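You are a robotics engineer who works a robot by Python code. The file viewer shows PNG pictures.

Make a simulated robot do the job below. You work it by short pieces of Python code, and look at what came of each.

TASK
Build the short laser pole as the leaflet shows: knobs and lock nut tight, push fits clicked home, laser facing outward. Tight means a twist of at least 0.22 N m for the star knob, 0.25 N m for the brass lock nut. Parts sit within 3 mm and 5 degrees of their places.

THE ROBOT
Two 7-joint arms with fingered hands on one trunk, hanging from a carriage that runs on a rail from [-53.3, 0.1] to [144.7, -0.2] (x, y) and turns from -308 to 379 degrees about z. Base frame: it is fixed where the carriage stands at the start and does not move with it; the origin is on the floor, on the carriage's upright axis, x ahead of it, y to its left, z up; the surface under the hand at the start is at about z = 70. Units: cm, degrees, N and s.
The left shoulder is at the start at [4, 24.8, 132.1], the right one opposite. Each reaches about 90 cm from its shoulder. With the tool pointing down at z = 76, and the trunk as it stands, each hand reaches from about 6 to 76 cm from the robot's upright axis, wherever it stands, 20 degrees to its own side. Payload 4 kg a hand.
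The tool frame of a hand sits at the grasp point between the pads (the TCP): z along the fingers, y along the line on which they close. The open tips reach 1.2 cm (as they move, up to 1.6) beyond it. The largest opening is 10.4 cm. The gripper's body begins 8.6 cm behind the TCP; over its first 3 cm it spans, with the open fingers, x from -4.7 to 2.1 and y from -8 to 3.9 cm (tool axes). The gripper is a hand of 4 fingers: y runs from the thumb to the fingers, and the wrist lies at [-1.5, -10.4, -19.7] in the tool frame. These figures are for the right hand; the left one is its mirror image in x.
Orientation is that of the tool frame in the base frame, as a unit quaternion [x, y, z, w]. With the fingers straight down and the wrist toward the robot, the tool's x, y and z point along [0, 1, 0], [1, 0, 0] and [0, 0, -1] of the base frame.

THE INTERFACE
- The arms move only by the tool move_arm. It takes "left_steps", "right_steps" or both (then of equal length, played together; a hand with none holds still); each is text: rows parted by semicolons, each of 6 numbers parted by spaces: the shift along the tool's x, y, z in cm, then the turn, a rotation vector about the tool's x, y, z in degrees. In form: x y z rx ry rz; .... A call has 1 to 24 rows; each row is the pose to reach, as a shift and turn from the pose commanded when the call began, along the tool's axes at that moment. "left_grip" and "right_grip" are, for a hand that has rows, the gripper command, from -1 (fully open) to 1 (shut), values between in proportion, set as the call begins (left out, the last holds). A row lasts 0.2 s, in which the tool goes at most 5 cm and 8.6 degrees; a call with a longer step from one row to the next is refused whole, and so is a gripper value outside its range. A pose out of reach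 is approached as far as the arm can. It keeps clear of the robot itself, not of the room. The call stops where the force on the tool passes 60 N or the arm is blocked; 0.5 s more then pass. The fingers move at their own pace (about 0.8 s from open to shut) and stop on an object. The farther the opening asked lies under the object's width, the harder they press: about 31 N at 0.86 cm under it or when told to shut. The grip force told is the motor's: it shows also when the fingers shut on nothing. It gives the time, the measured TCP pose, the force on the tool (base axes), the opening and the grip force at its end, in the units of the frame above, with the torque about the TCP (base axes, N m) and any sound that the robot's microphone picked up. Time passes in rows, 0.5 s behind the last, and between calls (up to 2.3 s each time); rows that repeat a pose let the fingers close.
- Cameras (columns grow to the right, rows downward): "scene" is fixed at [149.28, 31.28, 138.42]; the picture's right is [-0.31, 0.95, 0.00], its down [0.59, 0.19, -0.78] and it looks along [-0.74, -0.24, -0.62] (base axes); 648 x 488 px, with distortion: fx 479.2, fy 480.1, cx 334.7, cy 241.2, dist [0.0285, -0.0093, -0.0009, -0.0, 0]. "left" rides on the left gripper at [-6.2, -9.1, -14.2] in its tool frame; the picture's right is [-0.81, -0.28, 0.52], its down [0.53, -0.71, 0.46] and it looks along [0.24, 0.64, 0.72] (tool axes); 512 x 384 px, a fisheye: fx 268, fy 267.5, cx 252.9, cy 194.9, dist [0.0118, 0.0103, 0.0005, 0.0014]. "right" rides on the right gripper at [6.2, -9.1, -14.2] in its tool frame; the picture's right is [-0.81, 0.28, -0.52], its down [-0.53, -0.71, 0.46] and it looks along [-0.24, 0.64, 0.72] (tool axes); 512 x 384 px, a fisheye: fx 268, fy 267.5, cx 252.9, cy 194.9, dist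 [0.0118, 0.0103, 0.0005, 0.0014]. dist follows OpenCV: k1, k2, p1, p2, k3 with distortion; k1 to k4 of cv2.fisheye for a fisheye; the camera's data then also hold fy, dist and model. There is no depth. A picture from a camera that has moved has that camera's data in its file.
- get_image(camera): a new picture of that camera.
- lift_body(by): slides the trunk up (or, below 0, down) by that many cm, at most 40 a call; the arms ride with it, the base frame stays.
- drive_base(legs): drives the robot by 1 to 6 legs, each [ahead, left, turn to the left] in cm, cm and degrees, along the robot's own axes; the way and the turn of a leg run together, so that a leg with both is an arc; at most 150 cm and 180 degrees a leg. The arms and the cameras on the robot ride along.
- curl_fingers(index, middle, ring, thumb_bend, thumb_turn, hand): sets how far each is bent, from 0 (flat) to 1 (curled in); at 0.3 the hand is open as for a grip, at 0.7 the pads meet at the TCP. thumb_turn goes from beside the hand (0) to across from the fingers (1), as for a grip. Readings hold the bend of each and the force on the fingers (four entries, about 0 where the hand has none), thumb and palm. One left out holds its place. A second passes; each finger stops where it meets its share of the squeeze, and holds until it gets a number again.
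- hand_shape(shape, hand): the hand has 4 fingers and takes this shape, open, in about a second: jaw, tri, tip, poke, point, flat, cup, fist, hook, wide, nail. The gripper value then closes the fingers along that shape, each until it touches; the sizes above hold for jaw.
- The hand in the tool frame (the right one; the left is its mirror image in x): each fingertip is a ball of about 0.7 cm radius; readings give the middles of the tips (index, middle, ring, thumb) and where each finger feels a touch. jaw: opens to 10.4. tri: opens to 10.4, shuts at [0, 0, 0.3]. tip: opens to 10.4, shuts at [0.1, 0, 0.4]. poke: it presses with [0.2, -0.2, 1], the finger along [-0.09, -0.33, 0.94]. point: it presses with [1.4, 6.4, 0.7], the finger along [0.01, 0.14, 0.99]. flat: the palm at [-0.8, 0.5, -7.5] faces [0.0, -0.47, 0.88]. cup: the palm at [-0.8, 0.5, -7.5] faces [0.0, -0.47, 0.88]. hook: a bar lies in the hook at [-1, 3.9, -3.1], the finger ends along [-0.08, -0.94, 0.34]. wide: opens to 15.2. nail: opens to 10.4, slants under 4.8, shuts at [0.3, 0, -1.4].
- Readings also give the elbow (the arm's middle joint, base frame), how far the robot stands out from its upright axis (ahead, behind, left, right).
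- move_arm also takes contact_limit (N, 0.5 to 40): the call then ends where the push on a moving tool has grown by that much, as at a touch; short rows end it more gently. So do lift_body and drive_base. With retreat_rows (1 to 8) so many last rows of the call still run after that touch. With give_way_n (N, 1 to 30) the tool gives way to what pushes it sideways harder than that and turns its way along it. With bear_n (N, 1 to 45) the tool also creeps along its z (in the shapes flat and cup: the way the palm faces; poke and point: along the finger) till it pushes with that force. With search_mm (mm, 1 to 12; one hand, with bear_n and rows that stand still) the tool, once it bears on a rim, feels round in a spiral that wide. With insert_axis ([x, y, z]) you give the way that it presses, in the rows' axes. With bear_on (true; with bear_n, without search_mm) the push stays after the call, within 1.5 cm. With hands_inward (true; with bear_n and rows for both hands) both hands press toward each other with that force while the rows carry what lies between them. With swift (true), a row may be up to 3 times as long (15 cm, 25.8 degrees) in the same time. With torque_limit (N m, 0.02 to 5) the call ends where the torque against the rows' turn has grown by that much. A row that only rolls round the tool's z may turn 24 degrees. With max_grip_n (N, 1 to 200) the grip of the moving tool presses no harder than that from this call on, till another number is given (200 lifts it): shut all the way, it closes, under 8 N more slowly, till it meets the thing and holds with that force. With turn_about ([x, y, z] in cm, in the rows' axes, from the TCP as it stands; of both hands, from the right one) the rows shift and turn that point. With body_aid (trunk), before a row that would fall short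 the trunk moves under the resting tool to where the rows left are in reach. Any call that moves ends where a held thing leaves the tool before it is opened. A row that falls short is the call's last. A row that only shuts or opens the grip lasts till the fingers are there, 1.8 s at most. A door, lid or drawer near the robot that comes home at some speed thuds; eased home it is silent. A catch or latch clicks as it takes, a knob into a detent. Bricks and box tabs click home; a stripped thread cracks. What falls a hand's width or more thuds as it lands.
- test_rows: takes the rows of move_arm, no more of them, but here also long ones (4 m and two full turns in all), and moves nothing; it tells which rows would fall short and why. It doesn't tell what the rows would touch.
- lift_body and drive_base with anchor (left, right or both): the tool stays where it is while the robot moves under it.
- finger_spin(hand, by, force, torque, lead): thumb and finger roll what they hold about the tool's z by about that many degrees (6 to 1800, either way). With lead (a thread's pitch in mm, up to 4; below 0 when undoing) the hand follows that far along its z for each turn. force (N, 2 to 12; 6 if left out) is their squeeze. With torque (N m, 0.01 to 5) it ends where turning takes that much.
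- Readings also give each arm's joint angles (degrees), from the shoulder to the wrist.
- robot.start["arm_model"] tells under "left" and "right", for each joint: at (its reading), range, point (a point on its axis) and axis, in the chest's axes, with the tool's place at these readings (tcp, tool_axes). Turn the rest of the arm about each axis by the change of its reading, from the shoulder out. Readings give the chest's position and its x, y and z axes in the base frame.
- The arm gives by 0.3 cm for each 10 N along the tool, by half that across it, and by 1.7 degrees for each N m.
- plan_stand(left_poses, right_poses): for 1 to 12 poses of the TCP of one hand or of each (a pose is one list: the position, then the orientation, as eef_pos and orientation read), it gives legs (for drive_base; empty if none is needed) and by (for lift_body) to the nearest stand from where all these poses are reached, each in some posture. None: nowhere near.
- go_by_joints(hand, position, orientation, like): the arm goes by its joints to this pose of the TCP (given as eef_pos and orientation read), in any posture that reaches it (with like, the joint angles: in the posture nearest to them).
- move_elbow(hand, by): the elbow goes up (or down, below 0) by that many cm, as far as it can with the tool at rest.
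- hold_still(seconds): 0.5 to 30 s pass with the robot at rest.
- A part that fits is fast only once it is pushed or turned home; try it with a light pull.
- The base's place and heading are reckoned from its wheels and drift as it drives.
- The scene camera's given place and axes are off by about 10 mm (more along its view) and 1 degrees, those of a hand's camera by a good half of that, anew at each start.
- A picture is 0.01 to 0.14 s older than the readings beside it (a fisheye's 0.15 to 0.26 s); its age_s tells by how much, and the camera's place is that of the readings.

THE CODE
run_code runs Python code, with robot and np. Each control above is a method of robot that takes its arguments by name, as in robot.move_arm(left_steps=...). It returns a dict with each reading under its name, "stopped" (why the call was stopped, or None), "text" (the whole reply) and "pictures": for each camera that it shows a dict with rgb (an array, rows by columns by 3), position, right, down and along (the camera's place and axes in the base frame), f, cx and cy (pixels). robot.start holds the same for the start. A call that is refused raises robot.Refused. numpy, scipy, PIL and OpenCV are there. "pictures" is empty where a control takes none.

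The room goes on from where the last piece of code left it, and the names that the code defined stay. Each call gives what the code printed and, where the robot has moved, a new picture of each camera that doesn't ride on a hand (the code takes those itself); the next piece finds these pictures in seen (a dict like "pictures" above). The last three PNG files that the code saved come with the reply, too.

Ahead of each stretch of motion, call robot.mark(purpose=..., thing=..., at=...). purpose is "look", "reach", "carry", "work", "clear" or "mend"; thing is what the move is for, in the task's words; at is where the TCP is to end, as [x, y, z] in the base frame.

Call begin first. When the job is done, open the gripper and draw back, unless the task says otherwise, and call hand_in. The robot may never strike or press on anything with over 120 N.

Request:
begin()

```text
The code runs in /workdir/runs/start0.
t: 0.0
left_eef_pos: [37.57, 26.33, 97.84]
left_orientation: [0.707, 0.708, 0.0, 0.0]
left_ft_force: [0.7, 0.7, -0.1]
left_torque: [0.0, 0.0, -0.01]
left_grip_width: 10.36
left_grasp_force: 0.0
left_shape: jaw
left_bend: [0.3, 0.3, 0.3, 0.3, 0.97]
left_finger forces: [0.1, 0.1, 0.0, 0.0, 0.0, 0.1]
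left_fingertips: [[-0.59, 5.85, 0.28], [1.17, 5.94, 0.43], [2.85, 6.07, 0.01], [0.01, -5.91, 0.16]]
left_joint angles: [-17.0, 58.7, -9.5, 142.8, 22.1, -73.2, 49.9]
left_elbow: [1.58, 52.43, 114.66]
right_eef_pos: [38.41, -6.55, 101.76]
right_orientation: [0.707, 0.708, 0.0, 0.0]
right_ft_force: [-0.5, 0.5, -1.4]
right_torque: [0.02, 0.0, 0.02]
right_grip_width: 10.36
right_grasp_force: 0.2
right_shape: jaw
right_bend: [0.3, 0.3, 0.3, 0.3, 0.97]
right_finger forces: [0.0, 0.0, 0.0, 0.0, 0.0, 0.0]
right_fingertips: [[0.65, 5.86, 0.3], [-1.07, 5.84, 0.4], [-2.8, 5.9, 0.0], [0.1, -5.87, 0.13]]
right_joint angles: [-5.2, -2.7, -33.6, 136.0, -23.9, -99.1, 20.7]
right_elbow: [3.74, -21.46, 99.87]
trunk travel left (down, up): [-44.3, 32.0]
robot x, y, heading: [-0.18, -0.15, 0.1]
stands out: [45.9, 9.4, 60.5, 31.3]
chest position: [0.04, 0.07, 132.04]
chest axes: [[1.0, 0.0, 0.0], [0.0, 1.0, 0.0], [0.0, 0.0, 1.0]]
at 0 s; pictures: scene
```

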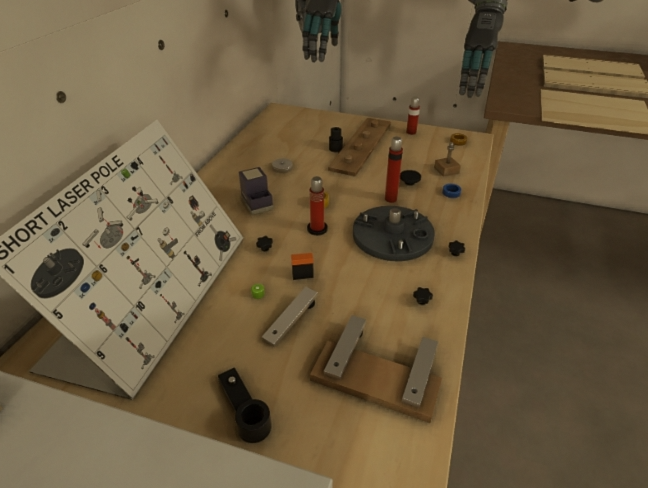

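```python
from PIL import Image
import cv2, json
print({k:(v if k not in('pictures','arm_model','text') else '...') for k,v in robot.start.items()})
print(robot.start['arm_model'])
P={}
for c in ['scene','left','right']:
    r=robot.get_image(camera=c)
    p=r['pictures'][c]; P[c]=p
    print(c,{k:v for k,v in p.items() if k!='rgb'})
    im=Image.fromarray(p['rgb']); im=im.resize((im.width*2,im.height*2),Image.LANCZOS); im.save(c+'.png')
```

```text
{'stopped': None, 'text': '...', 't': 0.0, 'left_eef_pos': [37.57, 26.33, 97.84], 'left_orientation': [0.707, 0.708, 0.0, 0.0], 'left_ft_force': [0.7, 0.7, -0.1], 'left_torque': [0.0, 0.0, -0.01], 'left_grip_width': 10.36, 'left_grasp_force': 0.0, 'left_shape': 'jaw', 'left_bend': [0.3, 0.3, 0.3, 0.3, 0.97], 'left_finger forces': [0.1, 0.1, 0.0, 0.0, 0.0, 0.1], 'left_fingertips': [[-0.59, 5.85, 0.28], [1.17, 5.94, 0.43], [2.85, 6.07, 0.01], [0.01, -5.91, 0.16]], 'left_joint angles': [-17.0, 58.7, -9.5, 142.8, 22.1, -73.2, 49.9], 'left_elbow': [1.58, 52.43, 114.66], 'right_eef_pos': [38.41, -6.55, 101.76], 'right_orientation': [0.707, 0.708, 0.0, 0.0], 'right_ft_force': [-0.5, 0.5, -1.4], 'right_torque': [0.02, 0.0, 0.02], 'right_grip_width': 10.36, 'right_grasp_force': 0.2, 'right_shape': 'jaw', 'right_bend': [0.3, 0.3, 0.3, 0.3, 0.97], 'right_finger forces': [0.0, 0.0, 0.0, 0.0, 0.0, 0.0], 'right_fingertips': [[0.65, 5.86, 0.3], [-1.07, 5.84, 0.4], [-2.8, 5.9, 0.0], [0.1, -5.87, 0.13]], 'right_joint angles': [-5.2, -2.7, -33.6, 136.0, -23.9, -99.1, 20.7], 'right_elbow': [3.74, -21.46, 99.87], 'trunk travel left (down, up)': [-44.3, 32.0], 'robot x, y, heading': [-0.18, -0.15, 0.1], 'stands out': [45.9, 9.4, 60.5, 31.3], 'chest position': [0.04, 0.07, 132.04], 'chest axes': [[1.0, 0.0, 0.0], [0.0, 1.0, 0.0], [0.0, 0.0, 1.0]],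 'pictures': '...', 'arm_model': '...'}
{'left': {'at': [-17.0, 58.67, -9.55, 142.81, 22.15, -73.19, 49.94], 'range': [[-66.0, 170.0], [-23.0, 147.0], [-147.0, 147.0], [2.0, 144.0], [-164.0, 164.0], [-115.0, 115.0], [-172.0, 172.0]], 'point': [[4.0, 17.65, 0.0], [4.0, 24.83, 0.0], [2.52, 33.14, -4.84], [1.84, 52.28, -17.43], [11.26, 45.42, -17.83], [27.18, 27.9, -14.48], [30.49, 27.9, -18.88]], 'axis': [[0.0, -1.0, 0.0], [0.9563, 0.0, -0.2924], [0.152, -0.8542, 0.4972], [-0.405, -0.5127, -0.757], [-0.6661, 0.7326, -0.1398], [-0.6112, -0.6436, -0.4606], [-0.6018, 0.0, 0.7987]], 'slides': [False, False, False, False, False, False, False], 'tcp': [37.63, 26.4, -34.21], 'tool_axes': [[0.0, 1.0, 0.0], [1.0, 0.0, -0.0001], [-0.0001, 0.0, -1.0]]}, 'right': {'at': [-5.17, -2.74, -33.57, 136.0, -23.9, -99.07, 20.71], 'range': [[-66.0, 170.0], [-23.0, 147.0], [-147.0, 147.0], [2.0, 144.0], [-164.0, 164.0], [-115.0, 115.0], [-172.0, 172.0]], 'point': [[4.0, -17.65, 0.0], [4.0, -24.83, 0.0], [3.12, -24.36, -9.68], [3.64, -21.58, -32.43], [12.52, -16.32, -26.99], [27.88, -7.97, -10.7], [31.19, -7.97, -15.09]], 'axis': [[0.0, -1.0, 0.0], [-0.9959, 0.0, 0.0901], [-0.09, 0.0477, -0.9948], [0.5472, -0.8322, -0.0894], [0.6428, 0.3494, 0.6817], [0.283, -0.9353, 0.2125], [0.6015, 0.0005, -0.7989]], 'slides': [False, False, False, False, False, False, False], 'tcp': [38.32, -6.46, -30.43], 'tool_axes': [[-0.0006, 1.0, 0.0002], [1.0, 0.0006, -0.0004], [-0.0004, 0.0002, -1.0]]}}
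scene {'position': array([149.28,  31.28, 138.42]), 'right': array([-0.3066,  0.9518,  0.    ]), 'down': array([ 0.5944,  0.1915, -0.7811]), 'along': array([-0.7434, -0.2395, -0.6245]), 'f': 479.2, 'cx': 334.7, 'cy': 241.2, 'fy': 480.1, 'dist': array([ 0.0285, -0.0093, -0.0009, -0.    ,  0.    ]), 'model': 'radial', 'age_s': 0.089}
left {'position': array([ 28.51,  20.18, 112.09]), 'right': array([-0.2759, -0.81  , -0.5175]), 'down': array([-0.7131,  0.5334, -0.4548]), 'along': array([ 0.6445,  0.2436, -0.7248]), 'f': 268.0, 'cx': 252.9, 'cy': 194.9, 'fy': 267.5, 'dist': array([0.0118, 0.0103, 0.0005, 0.0014]), 'model': 'fisheye', 'age_s': 0.224}
right {'position': array([ 29.38,  -0.22, 115.87]), 'right': array([ 0.2763, -0.8109,  0.5158]), 'down': array([-0.7124, -0.533 , -0.4564]), 'along': array([ 0.645 , -0.2414, -0.725 ]), 'f': 268.0, 'cx': 252.9, 'cy': 194.9, 'fy': 267.5, 'dist': array([0.0118, 0.0103, 0.0005, 0.0014]), 'model': 'fisheye', 'age_s': 0.254}
at 0 s; pictures: scene.png, left.png, right.png
```

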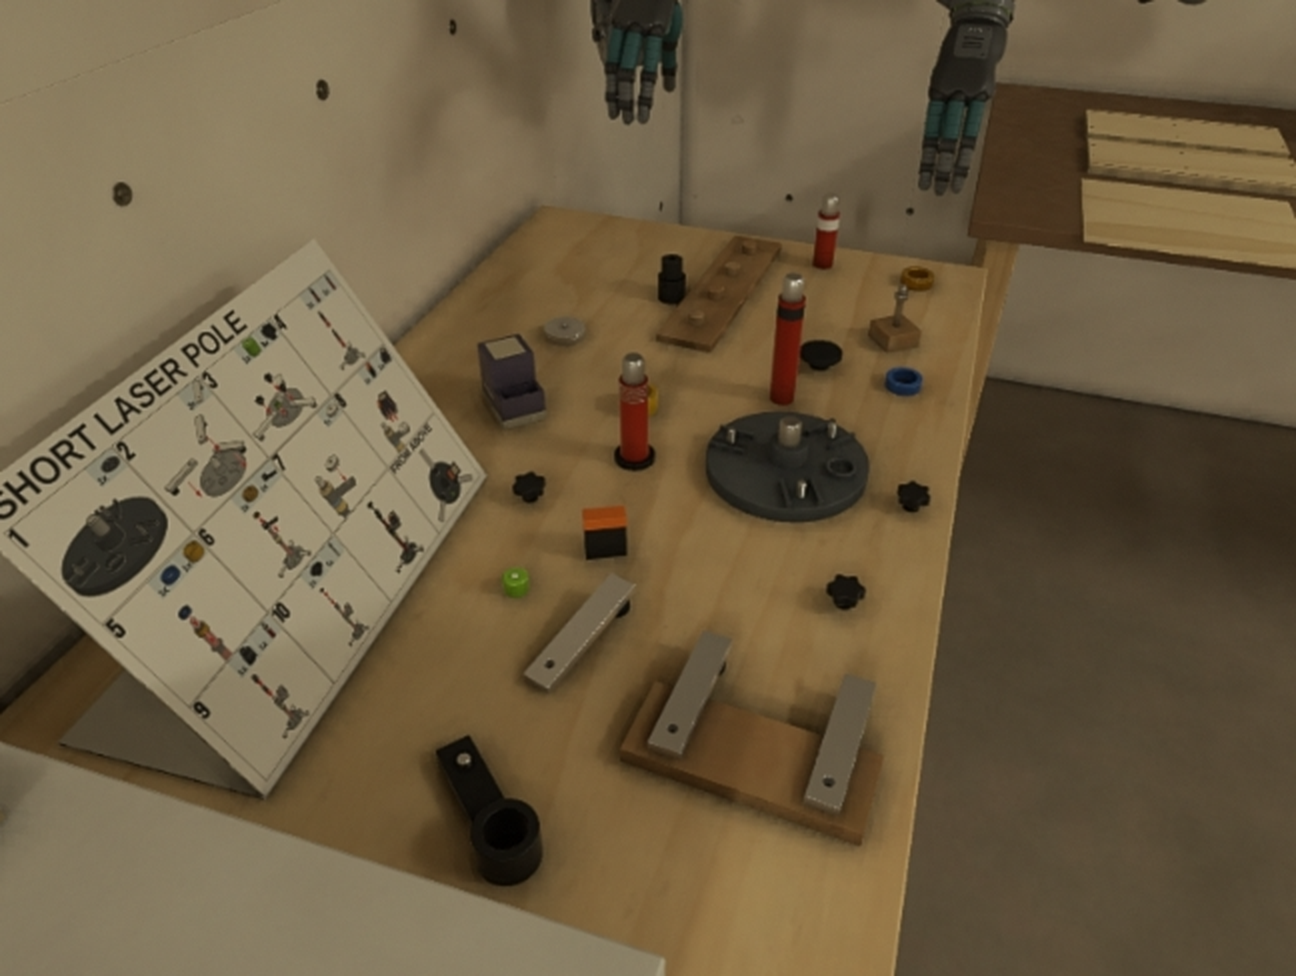

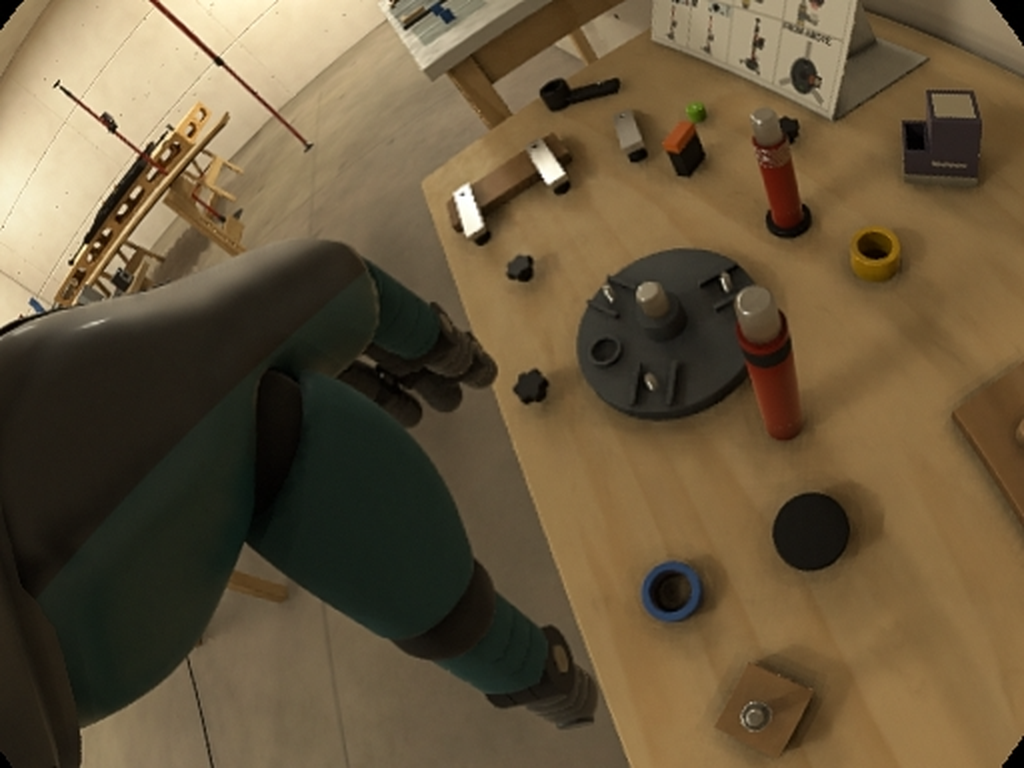

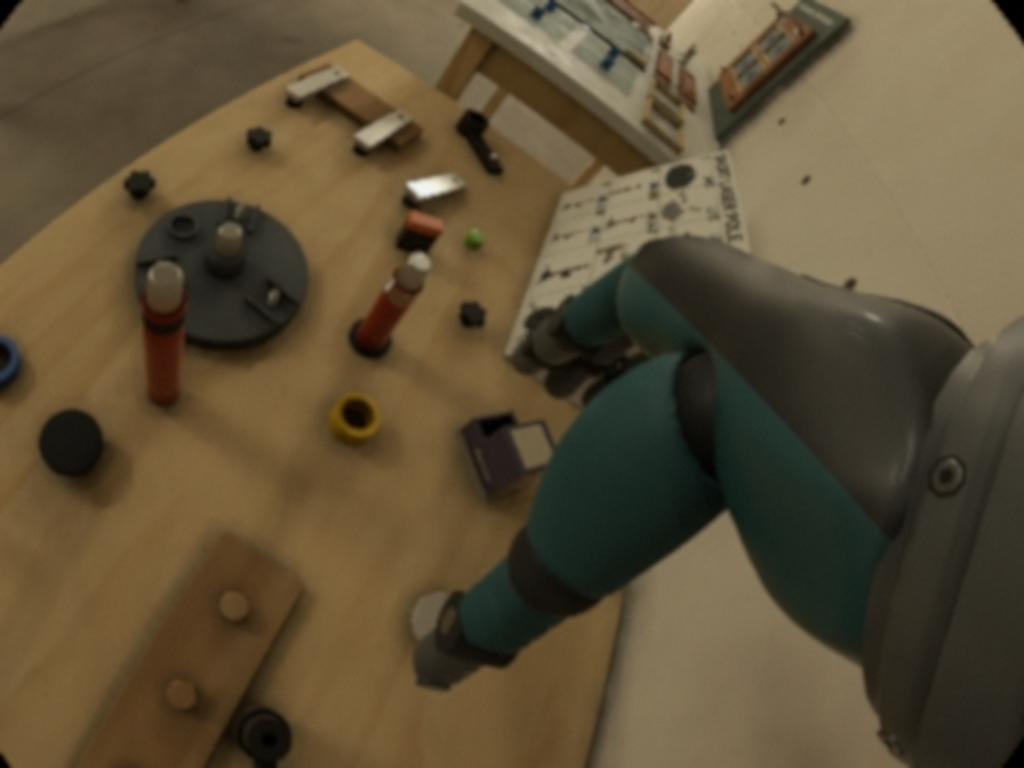

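```python
def avg(c,n=8):
    ims=[]
    for i in range(n):
        p=robot.get_image(camera=c)['pictures'][c]; ims.append(p['rgb'].astype(np.float32))
    p=dict(p); p['rgb']=np.mean(ims,0); return p
S0=avg('scene',16); L0=avg('left',8); R0=avg('right',8)
im=S0['rgb']
src=np.float32([[-8,246],[158,120],[243.5,238],[133,398]])
W,H=1500,1000
M=cv2.getPerspectiveTransform(src,np.float32([[0,0],[W,0],[W,H],[0,H]]))
o=cv2.warpPerspective(im,M,(W,H),flags=cv2.INTER_CUBIC)
o=np.clip(o*1.5,0,255).astype(np.uint8)
Image.fromarray(o).save('leaf.png')
def crop(p,box,s,name,g=1.0):
    a=np.clip(p['rgb'].astype(np.float32)*g,0,255).astype(np.uint8)
    im=Image.fromarray(a).crop(box); im=im.resize((int(im.width*s),int(im.height*s)),Image.BICUBIC); im.save(name); return im
crop(S0,(220,80,490,330),5,'c1.png',1.5)
crop(S0,(200,230,490,460),5,'c2.png',1.5)
```

```text
at 0 s; pictures: leaf.png, c1.png, c2.png
```

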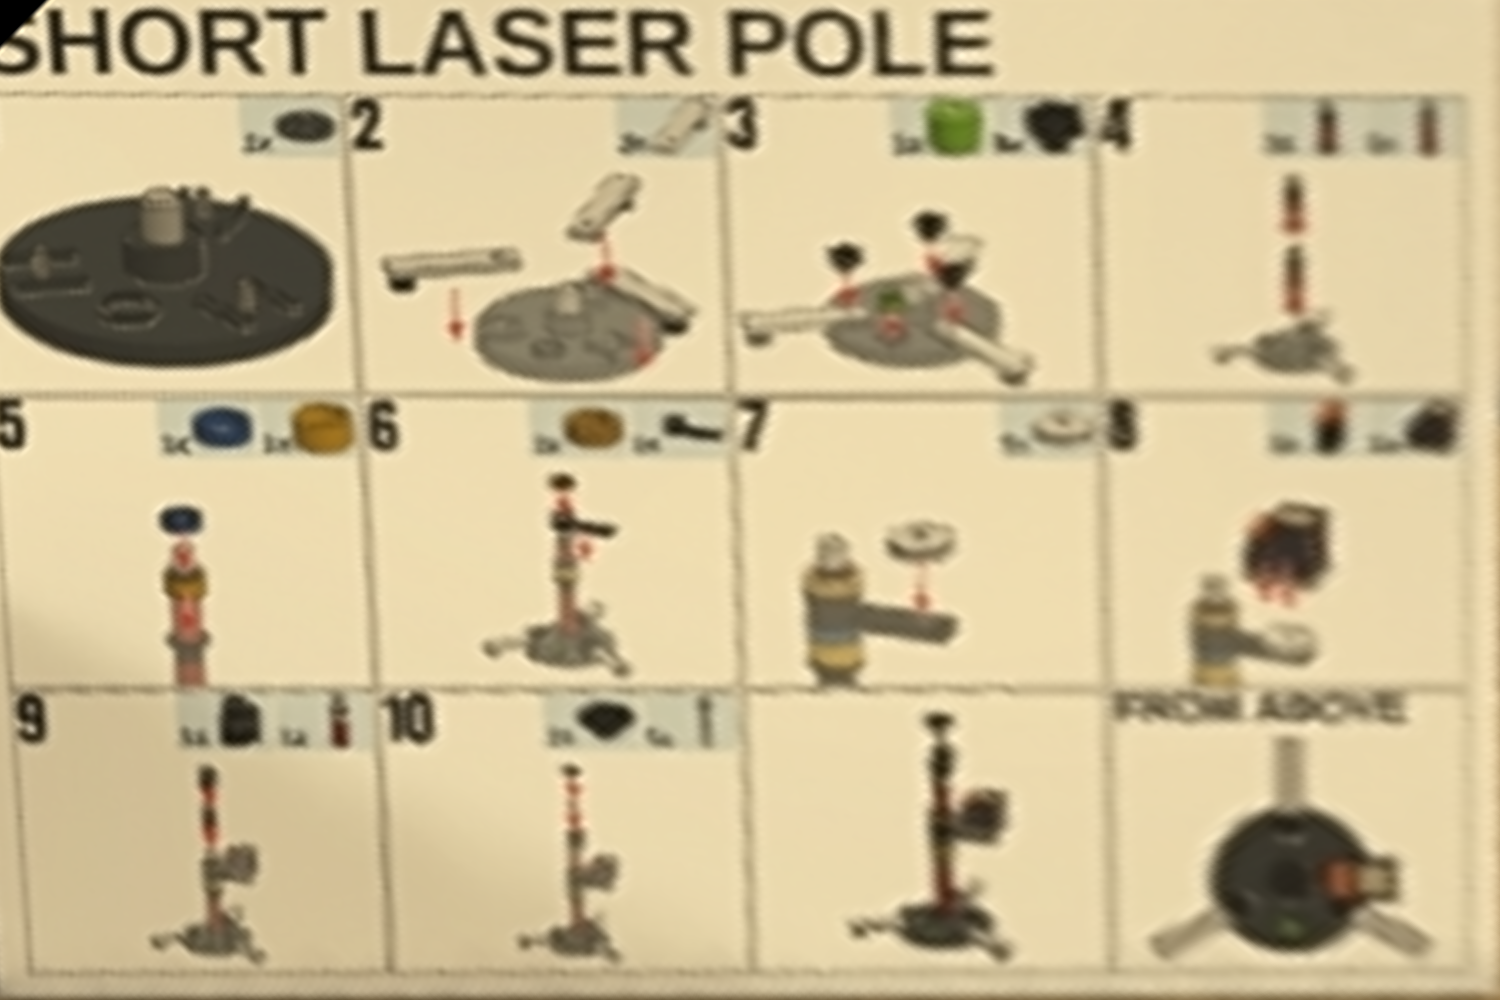

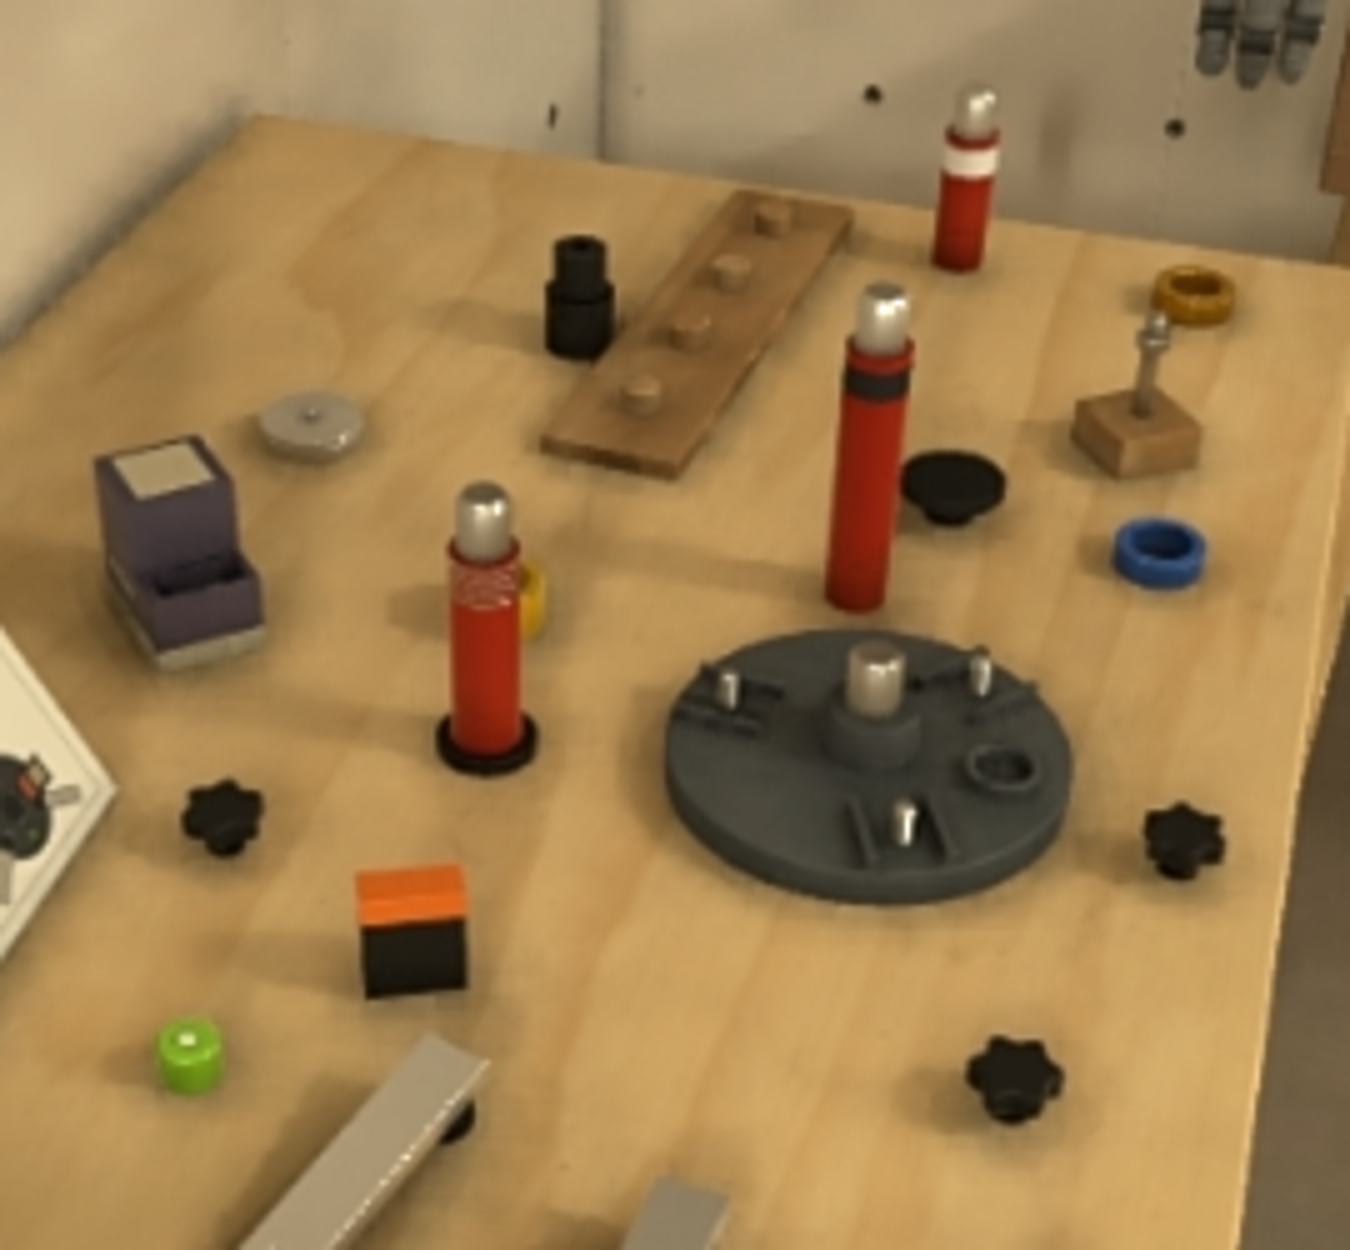

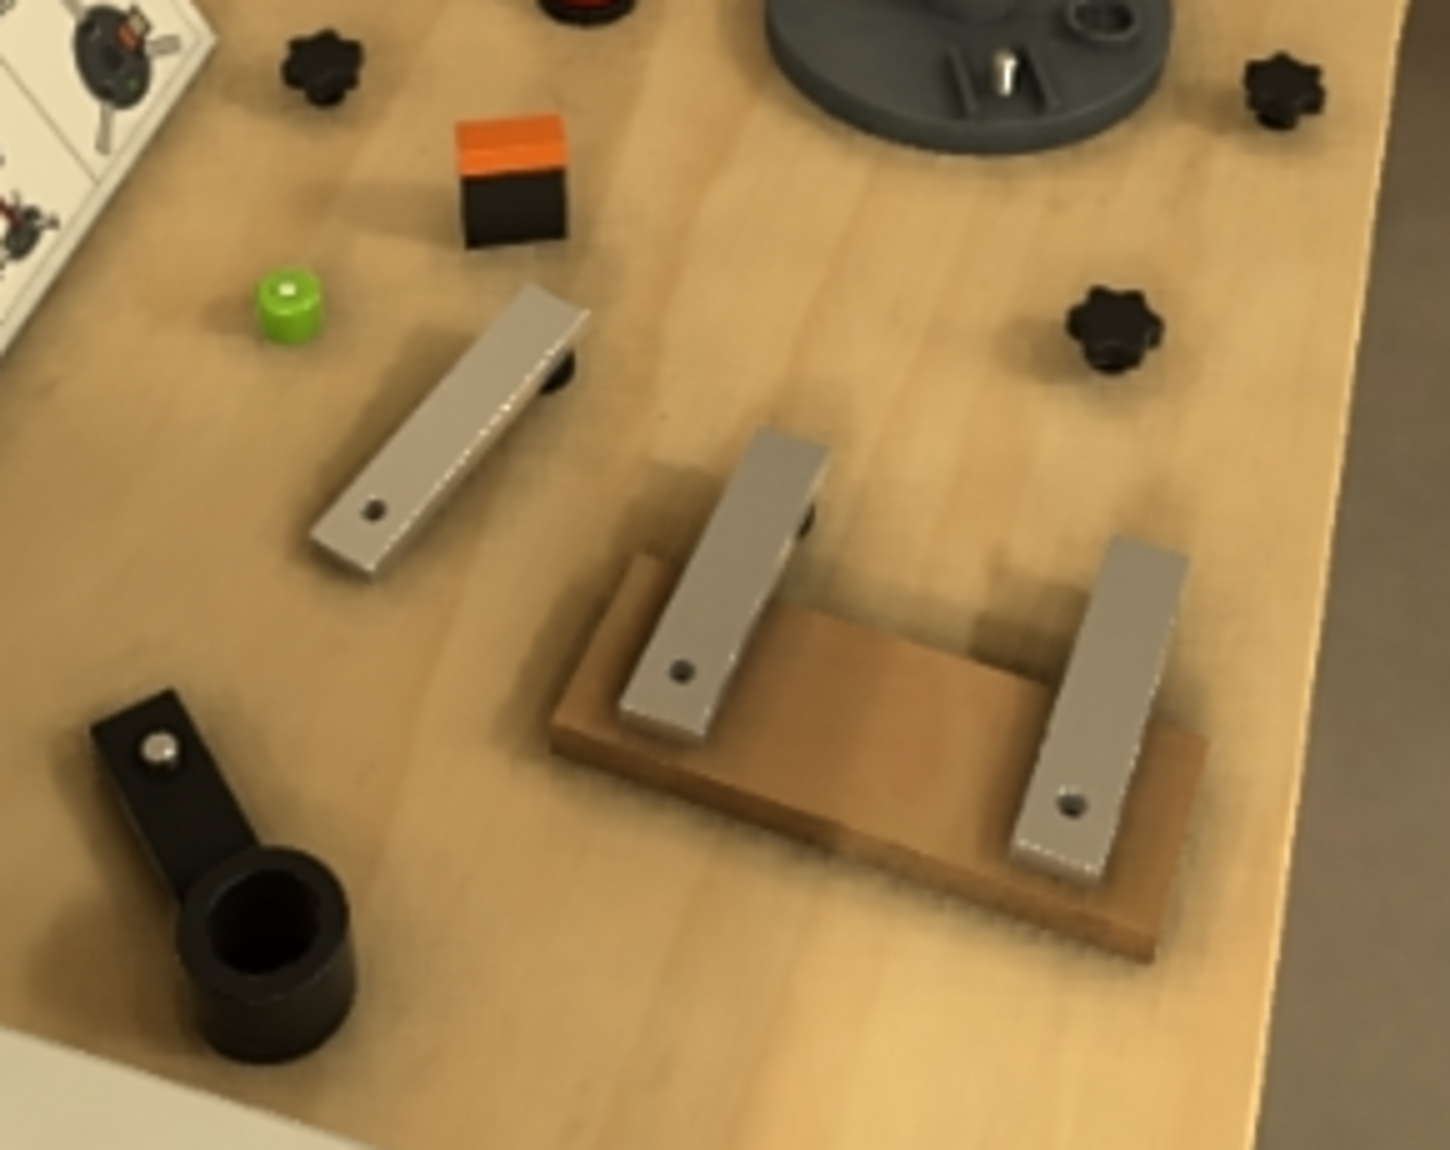

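```python
from scipy.spatial.transform import Rotation as Rot
from scipy.optimize import least_squares
from PIL import ImageDraw
def camR(p):
    R=np.array([p['right'],p['down'],p['along']],float).T
    u,s,vt=np.linalg.svd(R); return u@vt
def proj(p,X):
    X=np.atleast_2d(np.array(X,float)); c=(X-np.array(p['position']))@camR(p)
    d=p['dist']
    if p['model']=='fisheye':
        r=np.hypot(c[:,0],c[:,1])+1e-12; th=np.arctan2(r,c[:,2])
        td=th*(1+d[0]*th**2+d[1]*th**4+d[2]*th**6+d[3]*th**8)
        x=c[:,0]/r*td; y=c[:,1]/r*td
    else:
        a=c[:,0]/c[:,2]; b=c[:,1]/c[:,2]; r2=a*a+b*b
        k=1+d[0]*r2+d[1]*r2**2+d[4]*r2**3
        x=a*k+2*d[2]*a*b+d[3]*(r2+2*a*a); y=b*k+d[2]*(r2+2*b*b)+2*d[3]*a*b
    return np.c_[p['f']*x+p['cx'],p['fy']*y+p['cy']]
def ray(p,uv):
    uv=np.atleast_2d(np.array(uv,float)); d=p['dist']
    x=(uv[:,0]-p['cx'])/p['f']; y=(uv[:,1]-p['cy'])/p['fy']
    if p['model']=='fisheye':
        td=np.hypot(x,y)+1e-12; th=td.copy()
        for i in range(20): th=td/(1+d[0]*th**2+d[1]*th**4+d[2]*th**6+d[3]*th**8)
        c=np.c_[x/td*np.sin(th),y/td*np.sin(th),np.cos(th)]
    else:
        a,b=x.copy(),y.copy()
        for i in range(20):
            r2=a*a+b*b;k=1+d[0]*r2+d[1]*r2**2+d[4]*r2**3
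            a=(x-2*d[2]*a*b-d[3]*(r2+2*a*a))/k; b=(y-d[2]*(r2+2*b*b)-2*d[3]*a*b)/k
        c=np.c_[a,b,np.ones_like(a)]; c/=np.linalg.norm(c,axis=1)[:,None]
    return c@camR(p).T
def onz(p,uv,z):
    r=ray(p,uv); o=np.array(p['position']); return np.squeeze(o+r*((z-o[2])/r[:,2])[:,None])
def tri(obs):
    A=np.zeros((3,3));b=np.zeros(3)
    for p,uv in obs:
        r=ray(p,uv)[0]; Q=np.eye(3)-np.outer(r,r); A+=Q; b+=Q@np.array(p['position'])
    X=np.linalg.solve(A,b); return X,[np.round(proj(p,X)[0]-uv,1).tolist() for p,uv in obs]
np.set_printoptions(precision=2,suppress=True,linewidth=160)
def gcrop(p,box,s,name=None,g=1.3,pts=None,step=10,gam=1.0,lines=None):
    a=np.clip((p['rgb'].astype(np.float32)/255)**gam*255*g,0,255).astype(np.uint8)
    im=Image.fromarray(a).crop(box); im=im.resize((int(im.width*s),int(im.height*s)),Image.BICUBIC)
    D=ImageDraw.Draw(im)
    T=lambda u,v:((u-box[0]+.5)*s,(v-box[1]+.5)*s)
    if step:
        for u in range((box[0]//step+1)*step,box[2],step):
            x,_=T(u,0); D.line([x,0,x,8],fill=(255,255,0)); D.text((x+2,8),str(u),fill=(255,255,0))
        for v in range((box[1]//step+1)*step,box[3],step):
            _,y=T(0,v); D.line([0,y,8,y],fill=(255,255,0)); D.text((10,y-5),str(v),fill=(255,255,0))
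    if pts is not None:
        for u,v in np.atleast_2d(pts):
            x,y=T(u,v); D.ellipse([x-1.5,y-1.5,x+1.5,y+1.5],fill=(0,255,255))
    if lines is not None:
        for Ln in lines: D.line([T(u,v) for u,v in Ln],fill=(0,255,255))
    if name: im.save(name)
    return im
gcrop(L0,(210,20,510,240),5,'a.png',step=20)
gcrop(L0,(250,170,512,384),5,'b.png',step=20)
gcrop(R0,(0,10,300,260),5,'c.png',step=20)
```

```text
at 0 s; pictures: a.png, b.png, c.png
```

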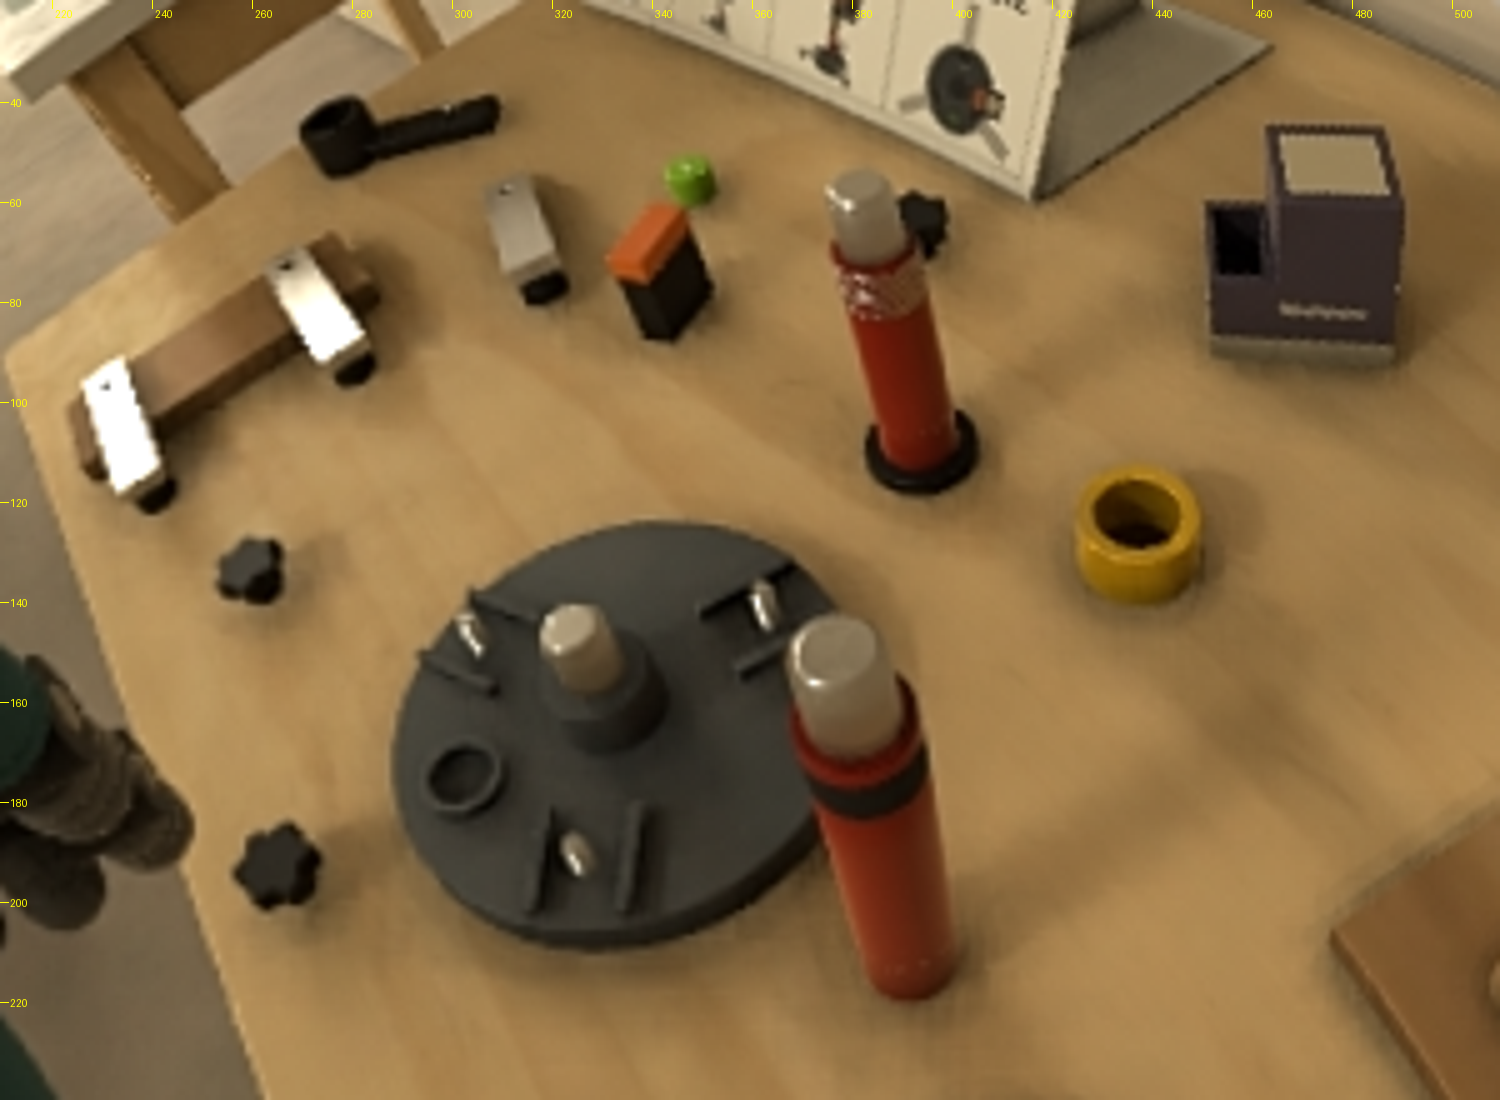

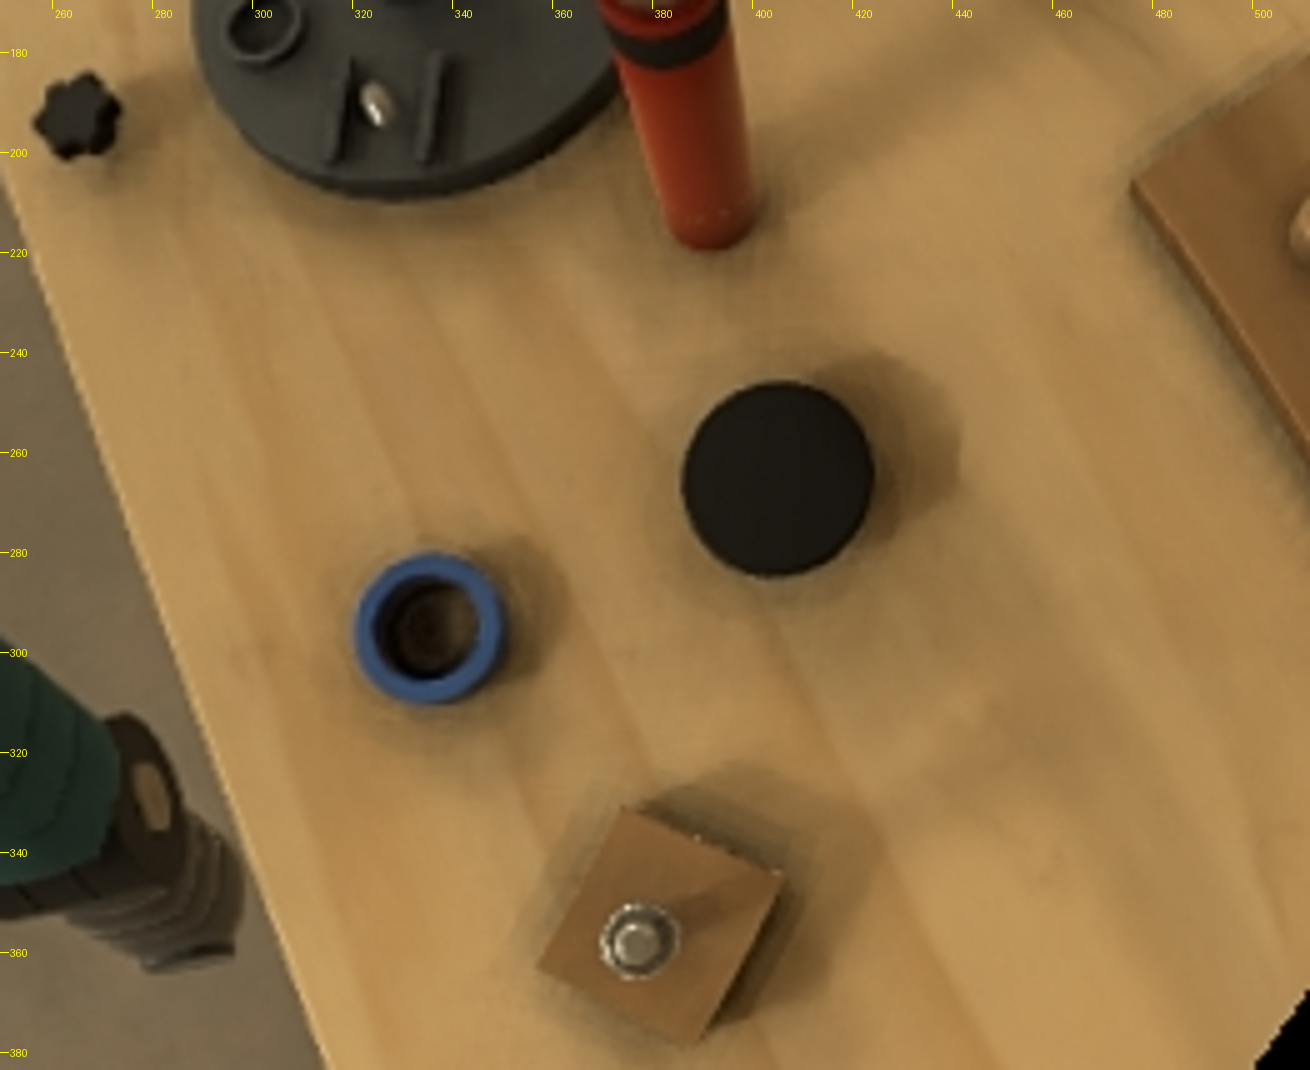

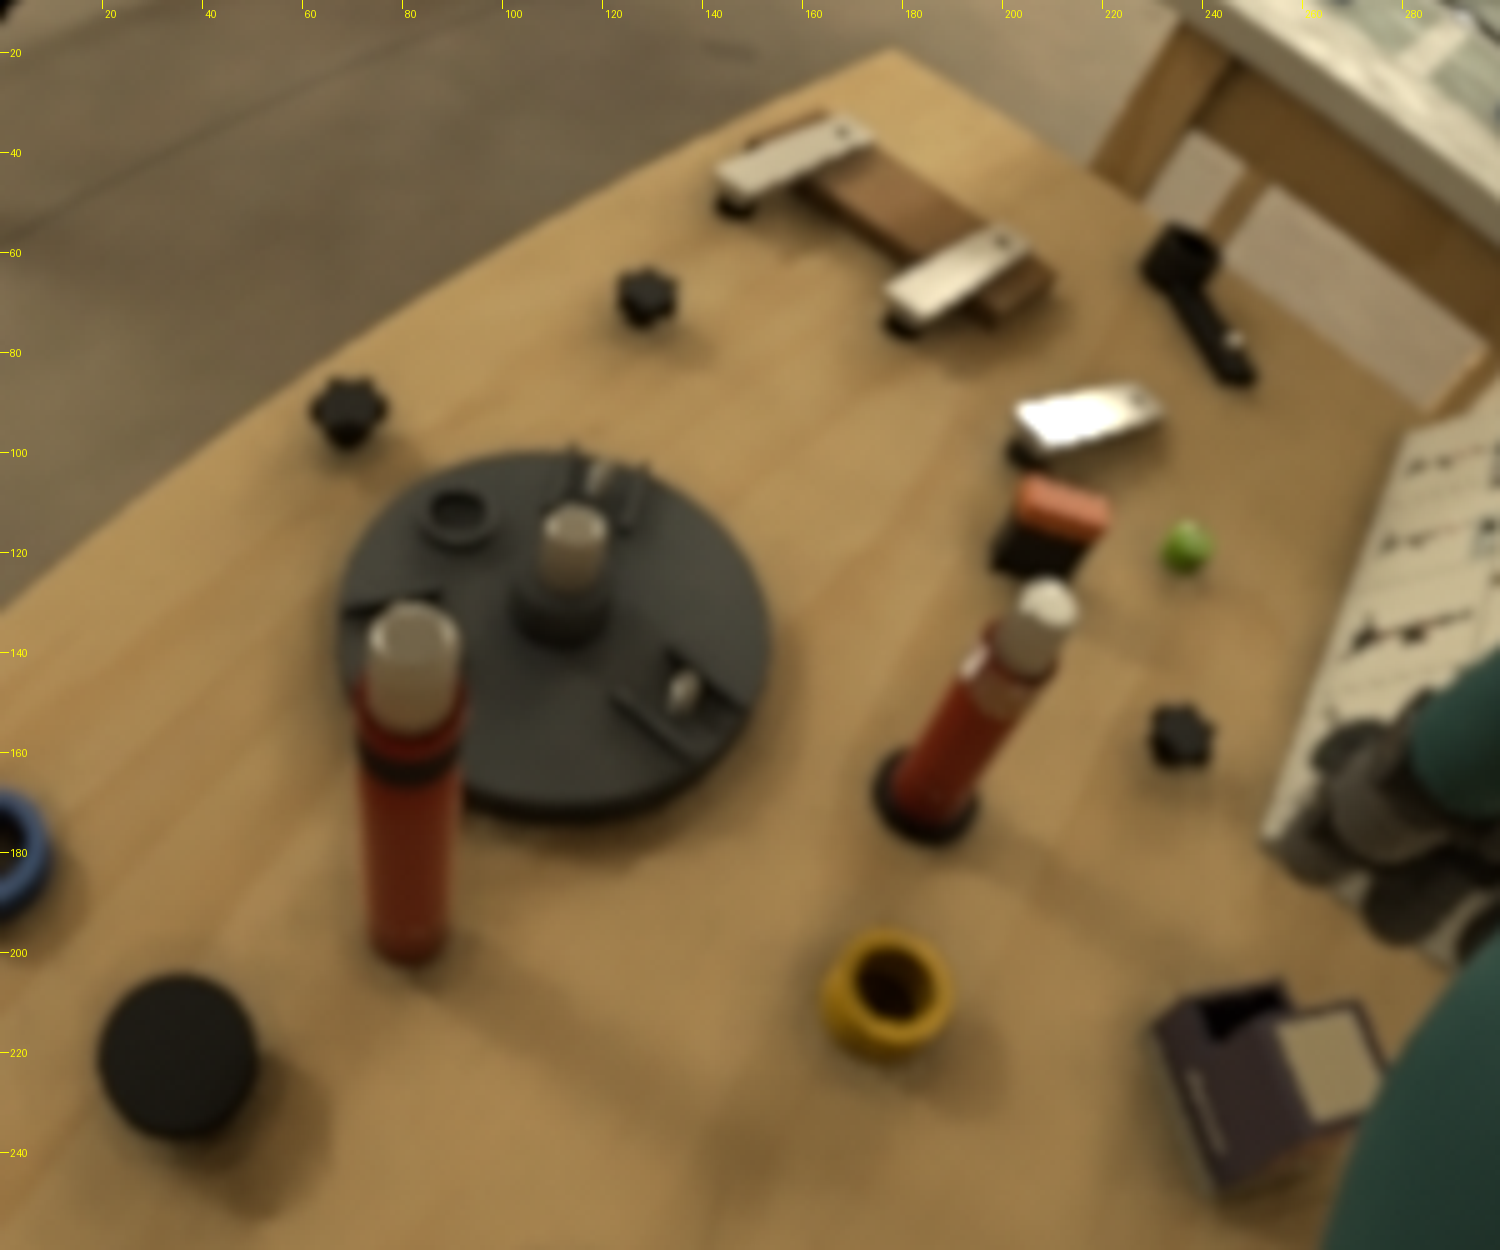

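```python
def cv(box,s): return lambda x,y:(box[0]+x/s-.5,box[1]+y/s-.5)
c1=cv((220,80),5);c2=cv((200,230),5);a_=cv((210,20),5);b_=cv((250,170),5);c_=cv((0,10),5)
OBS={
'hubtop':[('S0',c1(877,655)),('L0',a_(571,626)),('R0',c_(576,524))],
'tube1top':[('S0',c1(884,292)),('L0',a_(834,648)),('R0',c_(414,632))],
'tube2top':[('S0',c1(484,494)),('L0',a_(859,187)),('R0',c_(1049,600))],
'studA':[('S0',c1(905,803)),('L0',a_(466,621)),('R0',c_(601,467))],
'studB':[('S0',c1(728,674)),('L0',a_(762,587)),('R0',c_(686,683))],
'studC':[('S0',c1(981,655)),('L0',a_(573,843))],
'socket':[('S0',c1(1003,765)),('L0',a_(464,773)),('R0',c_(459,514))],
'yellow':[('L0',a_(1138,513)),('R0',c_(893,982))],
'pad':[('S0',c1(953,482)),('L0',b_(778,477)),('R0',c_(178,1056))],
'blue':[('S0',c1(1160,541)),('L0',b_(428,628))],
'knob1':[('S0',c1(1184,830)),('L0',a_(275,866)),('R0',c_(349,405))],
'knob2':[('S0',c1(1015,1068)),('L0',a_(248,568)),('R0',c_(648,292))],
'knob3':[('S0',c1(223,808)),('R0',c_(1184,733))],
'vial':[('S0',c1(189,1040)),('L0',a_(690,170)),('R0',c_(1188,540))],
'leg1h':[('S0',c2(374,510)),('L0',a_(506,189)),('R0',c_(1141,399))],
'leg2h':[('S0',c2(681,671)),('L0',a_(287,265)),('R0',c_(1003,242))],
'leg3h':[('S0',c2(1071,804)),('L0',a_(105,386)),('R0',c_(843,132))],
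'brpin':[('S0',c2(159,745)),('L0',a_(452,108)),('R0',c_(1235,339))],
'pin':[('S0',c1(1157,318)),('L0',b_(637,944))],
'laser':[('S0',c1(164,468)),('L0',a_(1332,163)),('R0',c_(1330,1063))],
'batt':[('S0',c1(411,884)),('L0',a_(648,233)),('R0',c_(1065,498))],
'leafc':[('S0',c1(117,790)),('L0',a_(1032,201)),('R0',c_(1262,838))],
}
PIC={'S0':S0,'L0':L0,'R0':R0}
for k,o in OBS.items():
    X,e=tri([(PIC[n],np.array(uv)) for n,uv in o]); print(k,X,e)
import time
```

```text
hubtop [61.11 17.17 77.02] [[0.6, -1.3], [-4.9, -0.3], [2.0, 4.8]]
tube1top [46.72 13.47 87.31] [[0.3, -1.4], [-6.0, -1.0], [1.4, 5.9]]
tube2top [64.31  0.05 83.99] [[1.6, -1.3], [-5.2, 0.2], [3.3, 5.3]]
studA [67.25 20.03 73.85] [[0.8, -1.1], [-3.8, -0.1], [1.9, 3.8]]
studB [60.26 10.3  73.92] [[1.1, -1.3], [-4.8, 0.2], [2.9, 4.6]]
studC [55.1  20.8  73.46] [[-0.8, -0.1], [-0.9, 0.7]]
socket [61.76 23.37 72.69] [[0.4, -1.1], [-4.3, -0.5], [1.4, 4.1]]
yellow [52.38 -1.65 76.32] [[-2.5, -3.1], [-1.8, 3.4]]
pad [37.62 16.61 72.45] [[0.8, -1.2], [-5.7, -2.6], [1.3, 6.0]]
blue [38.52 27.52 71.04] [[-0.4, 0.0], [-0.5, 0.3]]
knob1 [63.49 31.73 72.29] [[0.7, -0.9], [-3.7, -1.2], [0.9, 4.1]]
knob2 [80.32 27.18 72.25] [[0.6, -1.1], [-3.5, -0.2], [1.3, 3.4]]
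knob3 [75.72 -7.99 72.53] [[3.1, 1.1], [2.9, 0.6]]
vial [88.37 -3.98 71.88] [[2.5, -0.8], [-4.3, 0.6], [3.5, 4.0]]
leg1h [97.54  3.32 71.54] [[1.1, -1.2], [-3.8, 0.1], [1.8, 3.5]]
leg2h [101.85  16.3   72.91] [[0.7, -1.3], [-3.3, 0.4], [1.7, 3.0]]
leg3h [102.93  29.53  72.88] [[0.5, -1.2], [-3.0, 0.1], [1.2, 2.8]]
brpin [109.27   1.    72.12] [[1.9, -1.0], [-3.7, -0.0], [1.9, 3.5]]
pin [27.2  24.88 77.86] [[-0.4, 0.0], [-0.8, 0.5]]
laser [ 58.46 -18.36  78.3 ] [[2.8, 0.1], [-5.2, 0.1], [5.2, 5.0]]
batt [80.54  2.47 75.46] [[1.8, -1.3], [-4.7, 0.4], [3.1, 4.5]]
leafc [ 73.54 -14.6   70.73] [[2.3, -0.4], [-4.8, -0.2], [3.4, 4.6]]
at 0 s; pictures: none, as the robot has not moved
```

```python
st=robot.start
def pose(r,h): return np.array(r[h+'_eef_pos'],float),Rot.from_quat(r[h+'_orientation'])
def tips(r,h):
    p,R=pose(r,h); return p+R.apply(np.array(r[h+'_fingertips']))
T=np.r_[tips(st,'left'),tips(st,'right')]
print(T, proj(S0,T))
gcrop(S0,(280,0,520,110),6,'a.png',g=1.8,pts=proj(S0,T))
gcrop(L0,(160,130,330,384),5,'b.png',g=2,pts=proj(L0,T[:4]),step=20)
gcrop(R0,(180,130,350,384),5,'c.png',g=2,pts=proj(R0,T[4:]),step=20)
r=robot.get_image(camera='left'); print(r.keys()); print(r['text'])
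```

```text
[[ 43.42  25.75  97.56]
 [ 43.51  27.51  97.41]
 [ 43.64  29.19  97.83]
 [ 31.66  26.33  97.68]
 [ 44.27  -5.89 101.46]
 [ 44.25  -7.61 101.36]
 [ 44.31  -9.34 101.76]
 [ 32.54  -6.46 101.63]] [[458.77  94.55]
 [466.81  96.3 ]
 [475.    95.52]
 [467.19  75.85]
 [320.78  62.94]
 [313.74  62.58]
 [306.51  60.1 ]
 [334.2   46.64]]
dict_keys(['stopped', 'text', 'taken', 'pictures'])
taken
at 0 s; pictures: a.png, b.png, c.png
```

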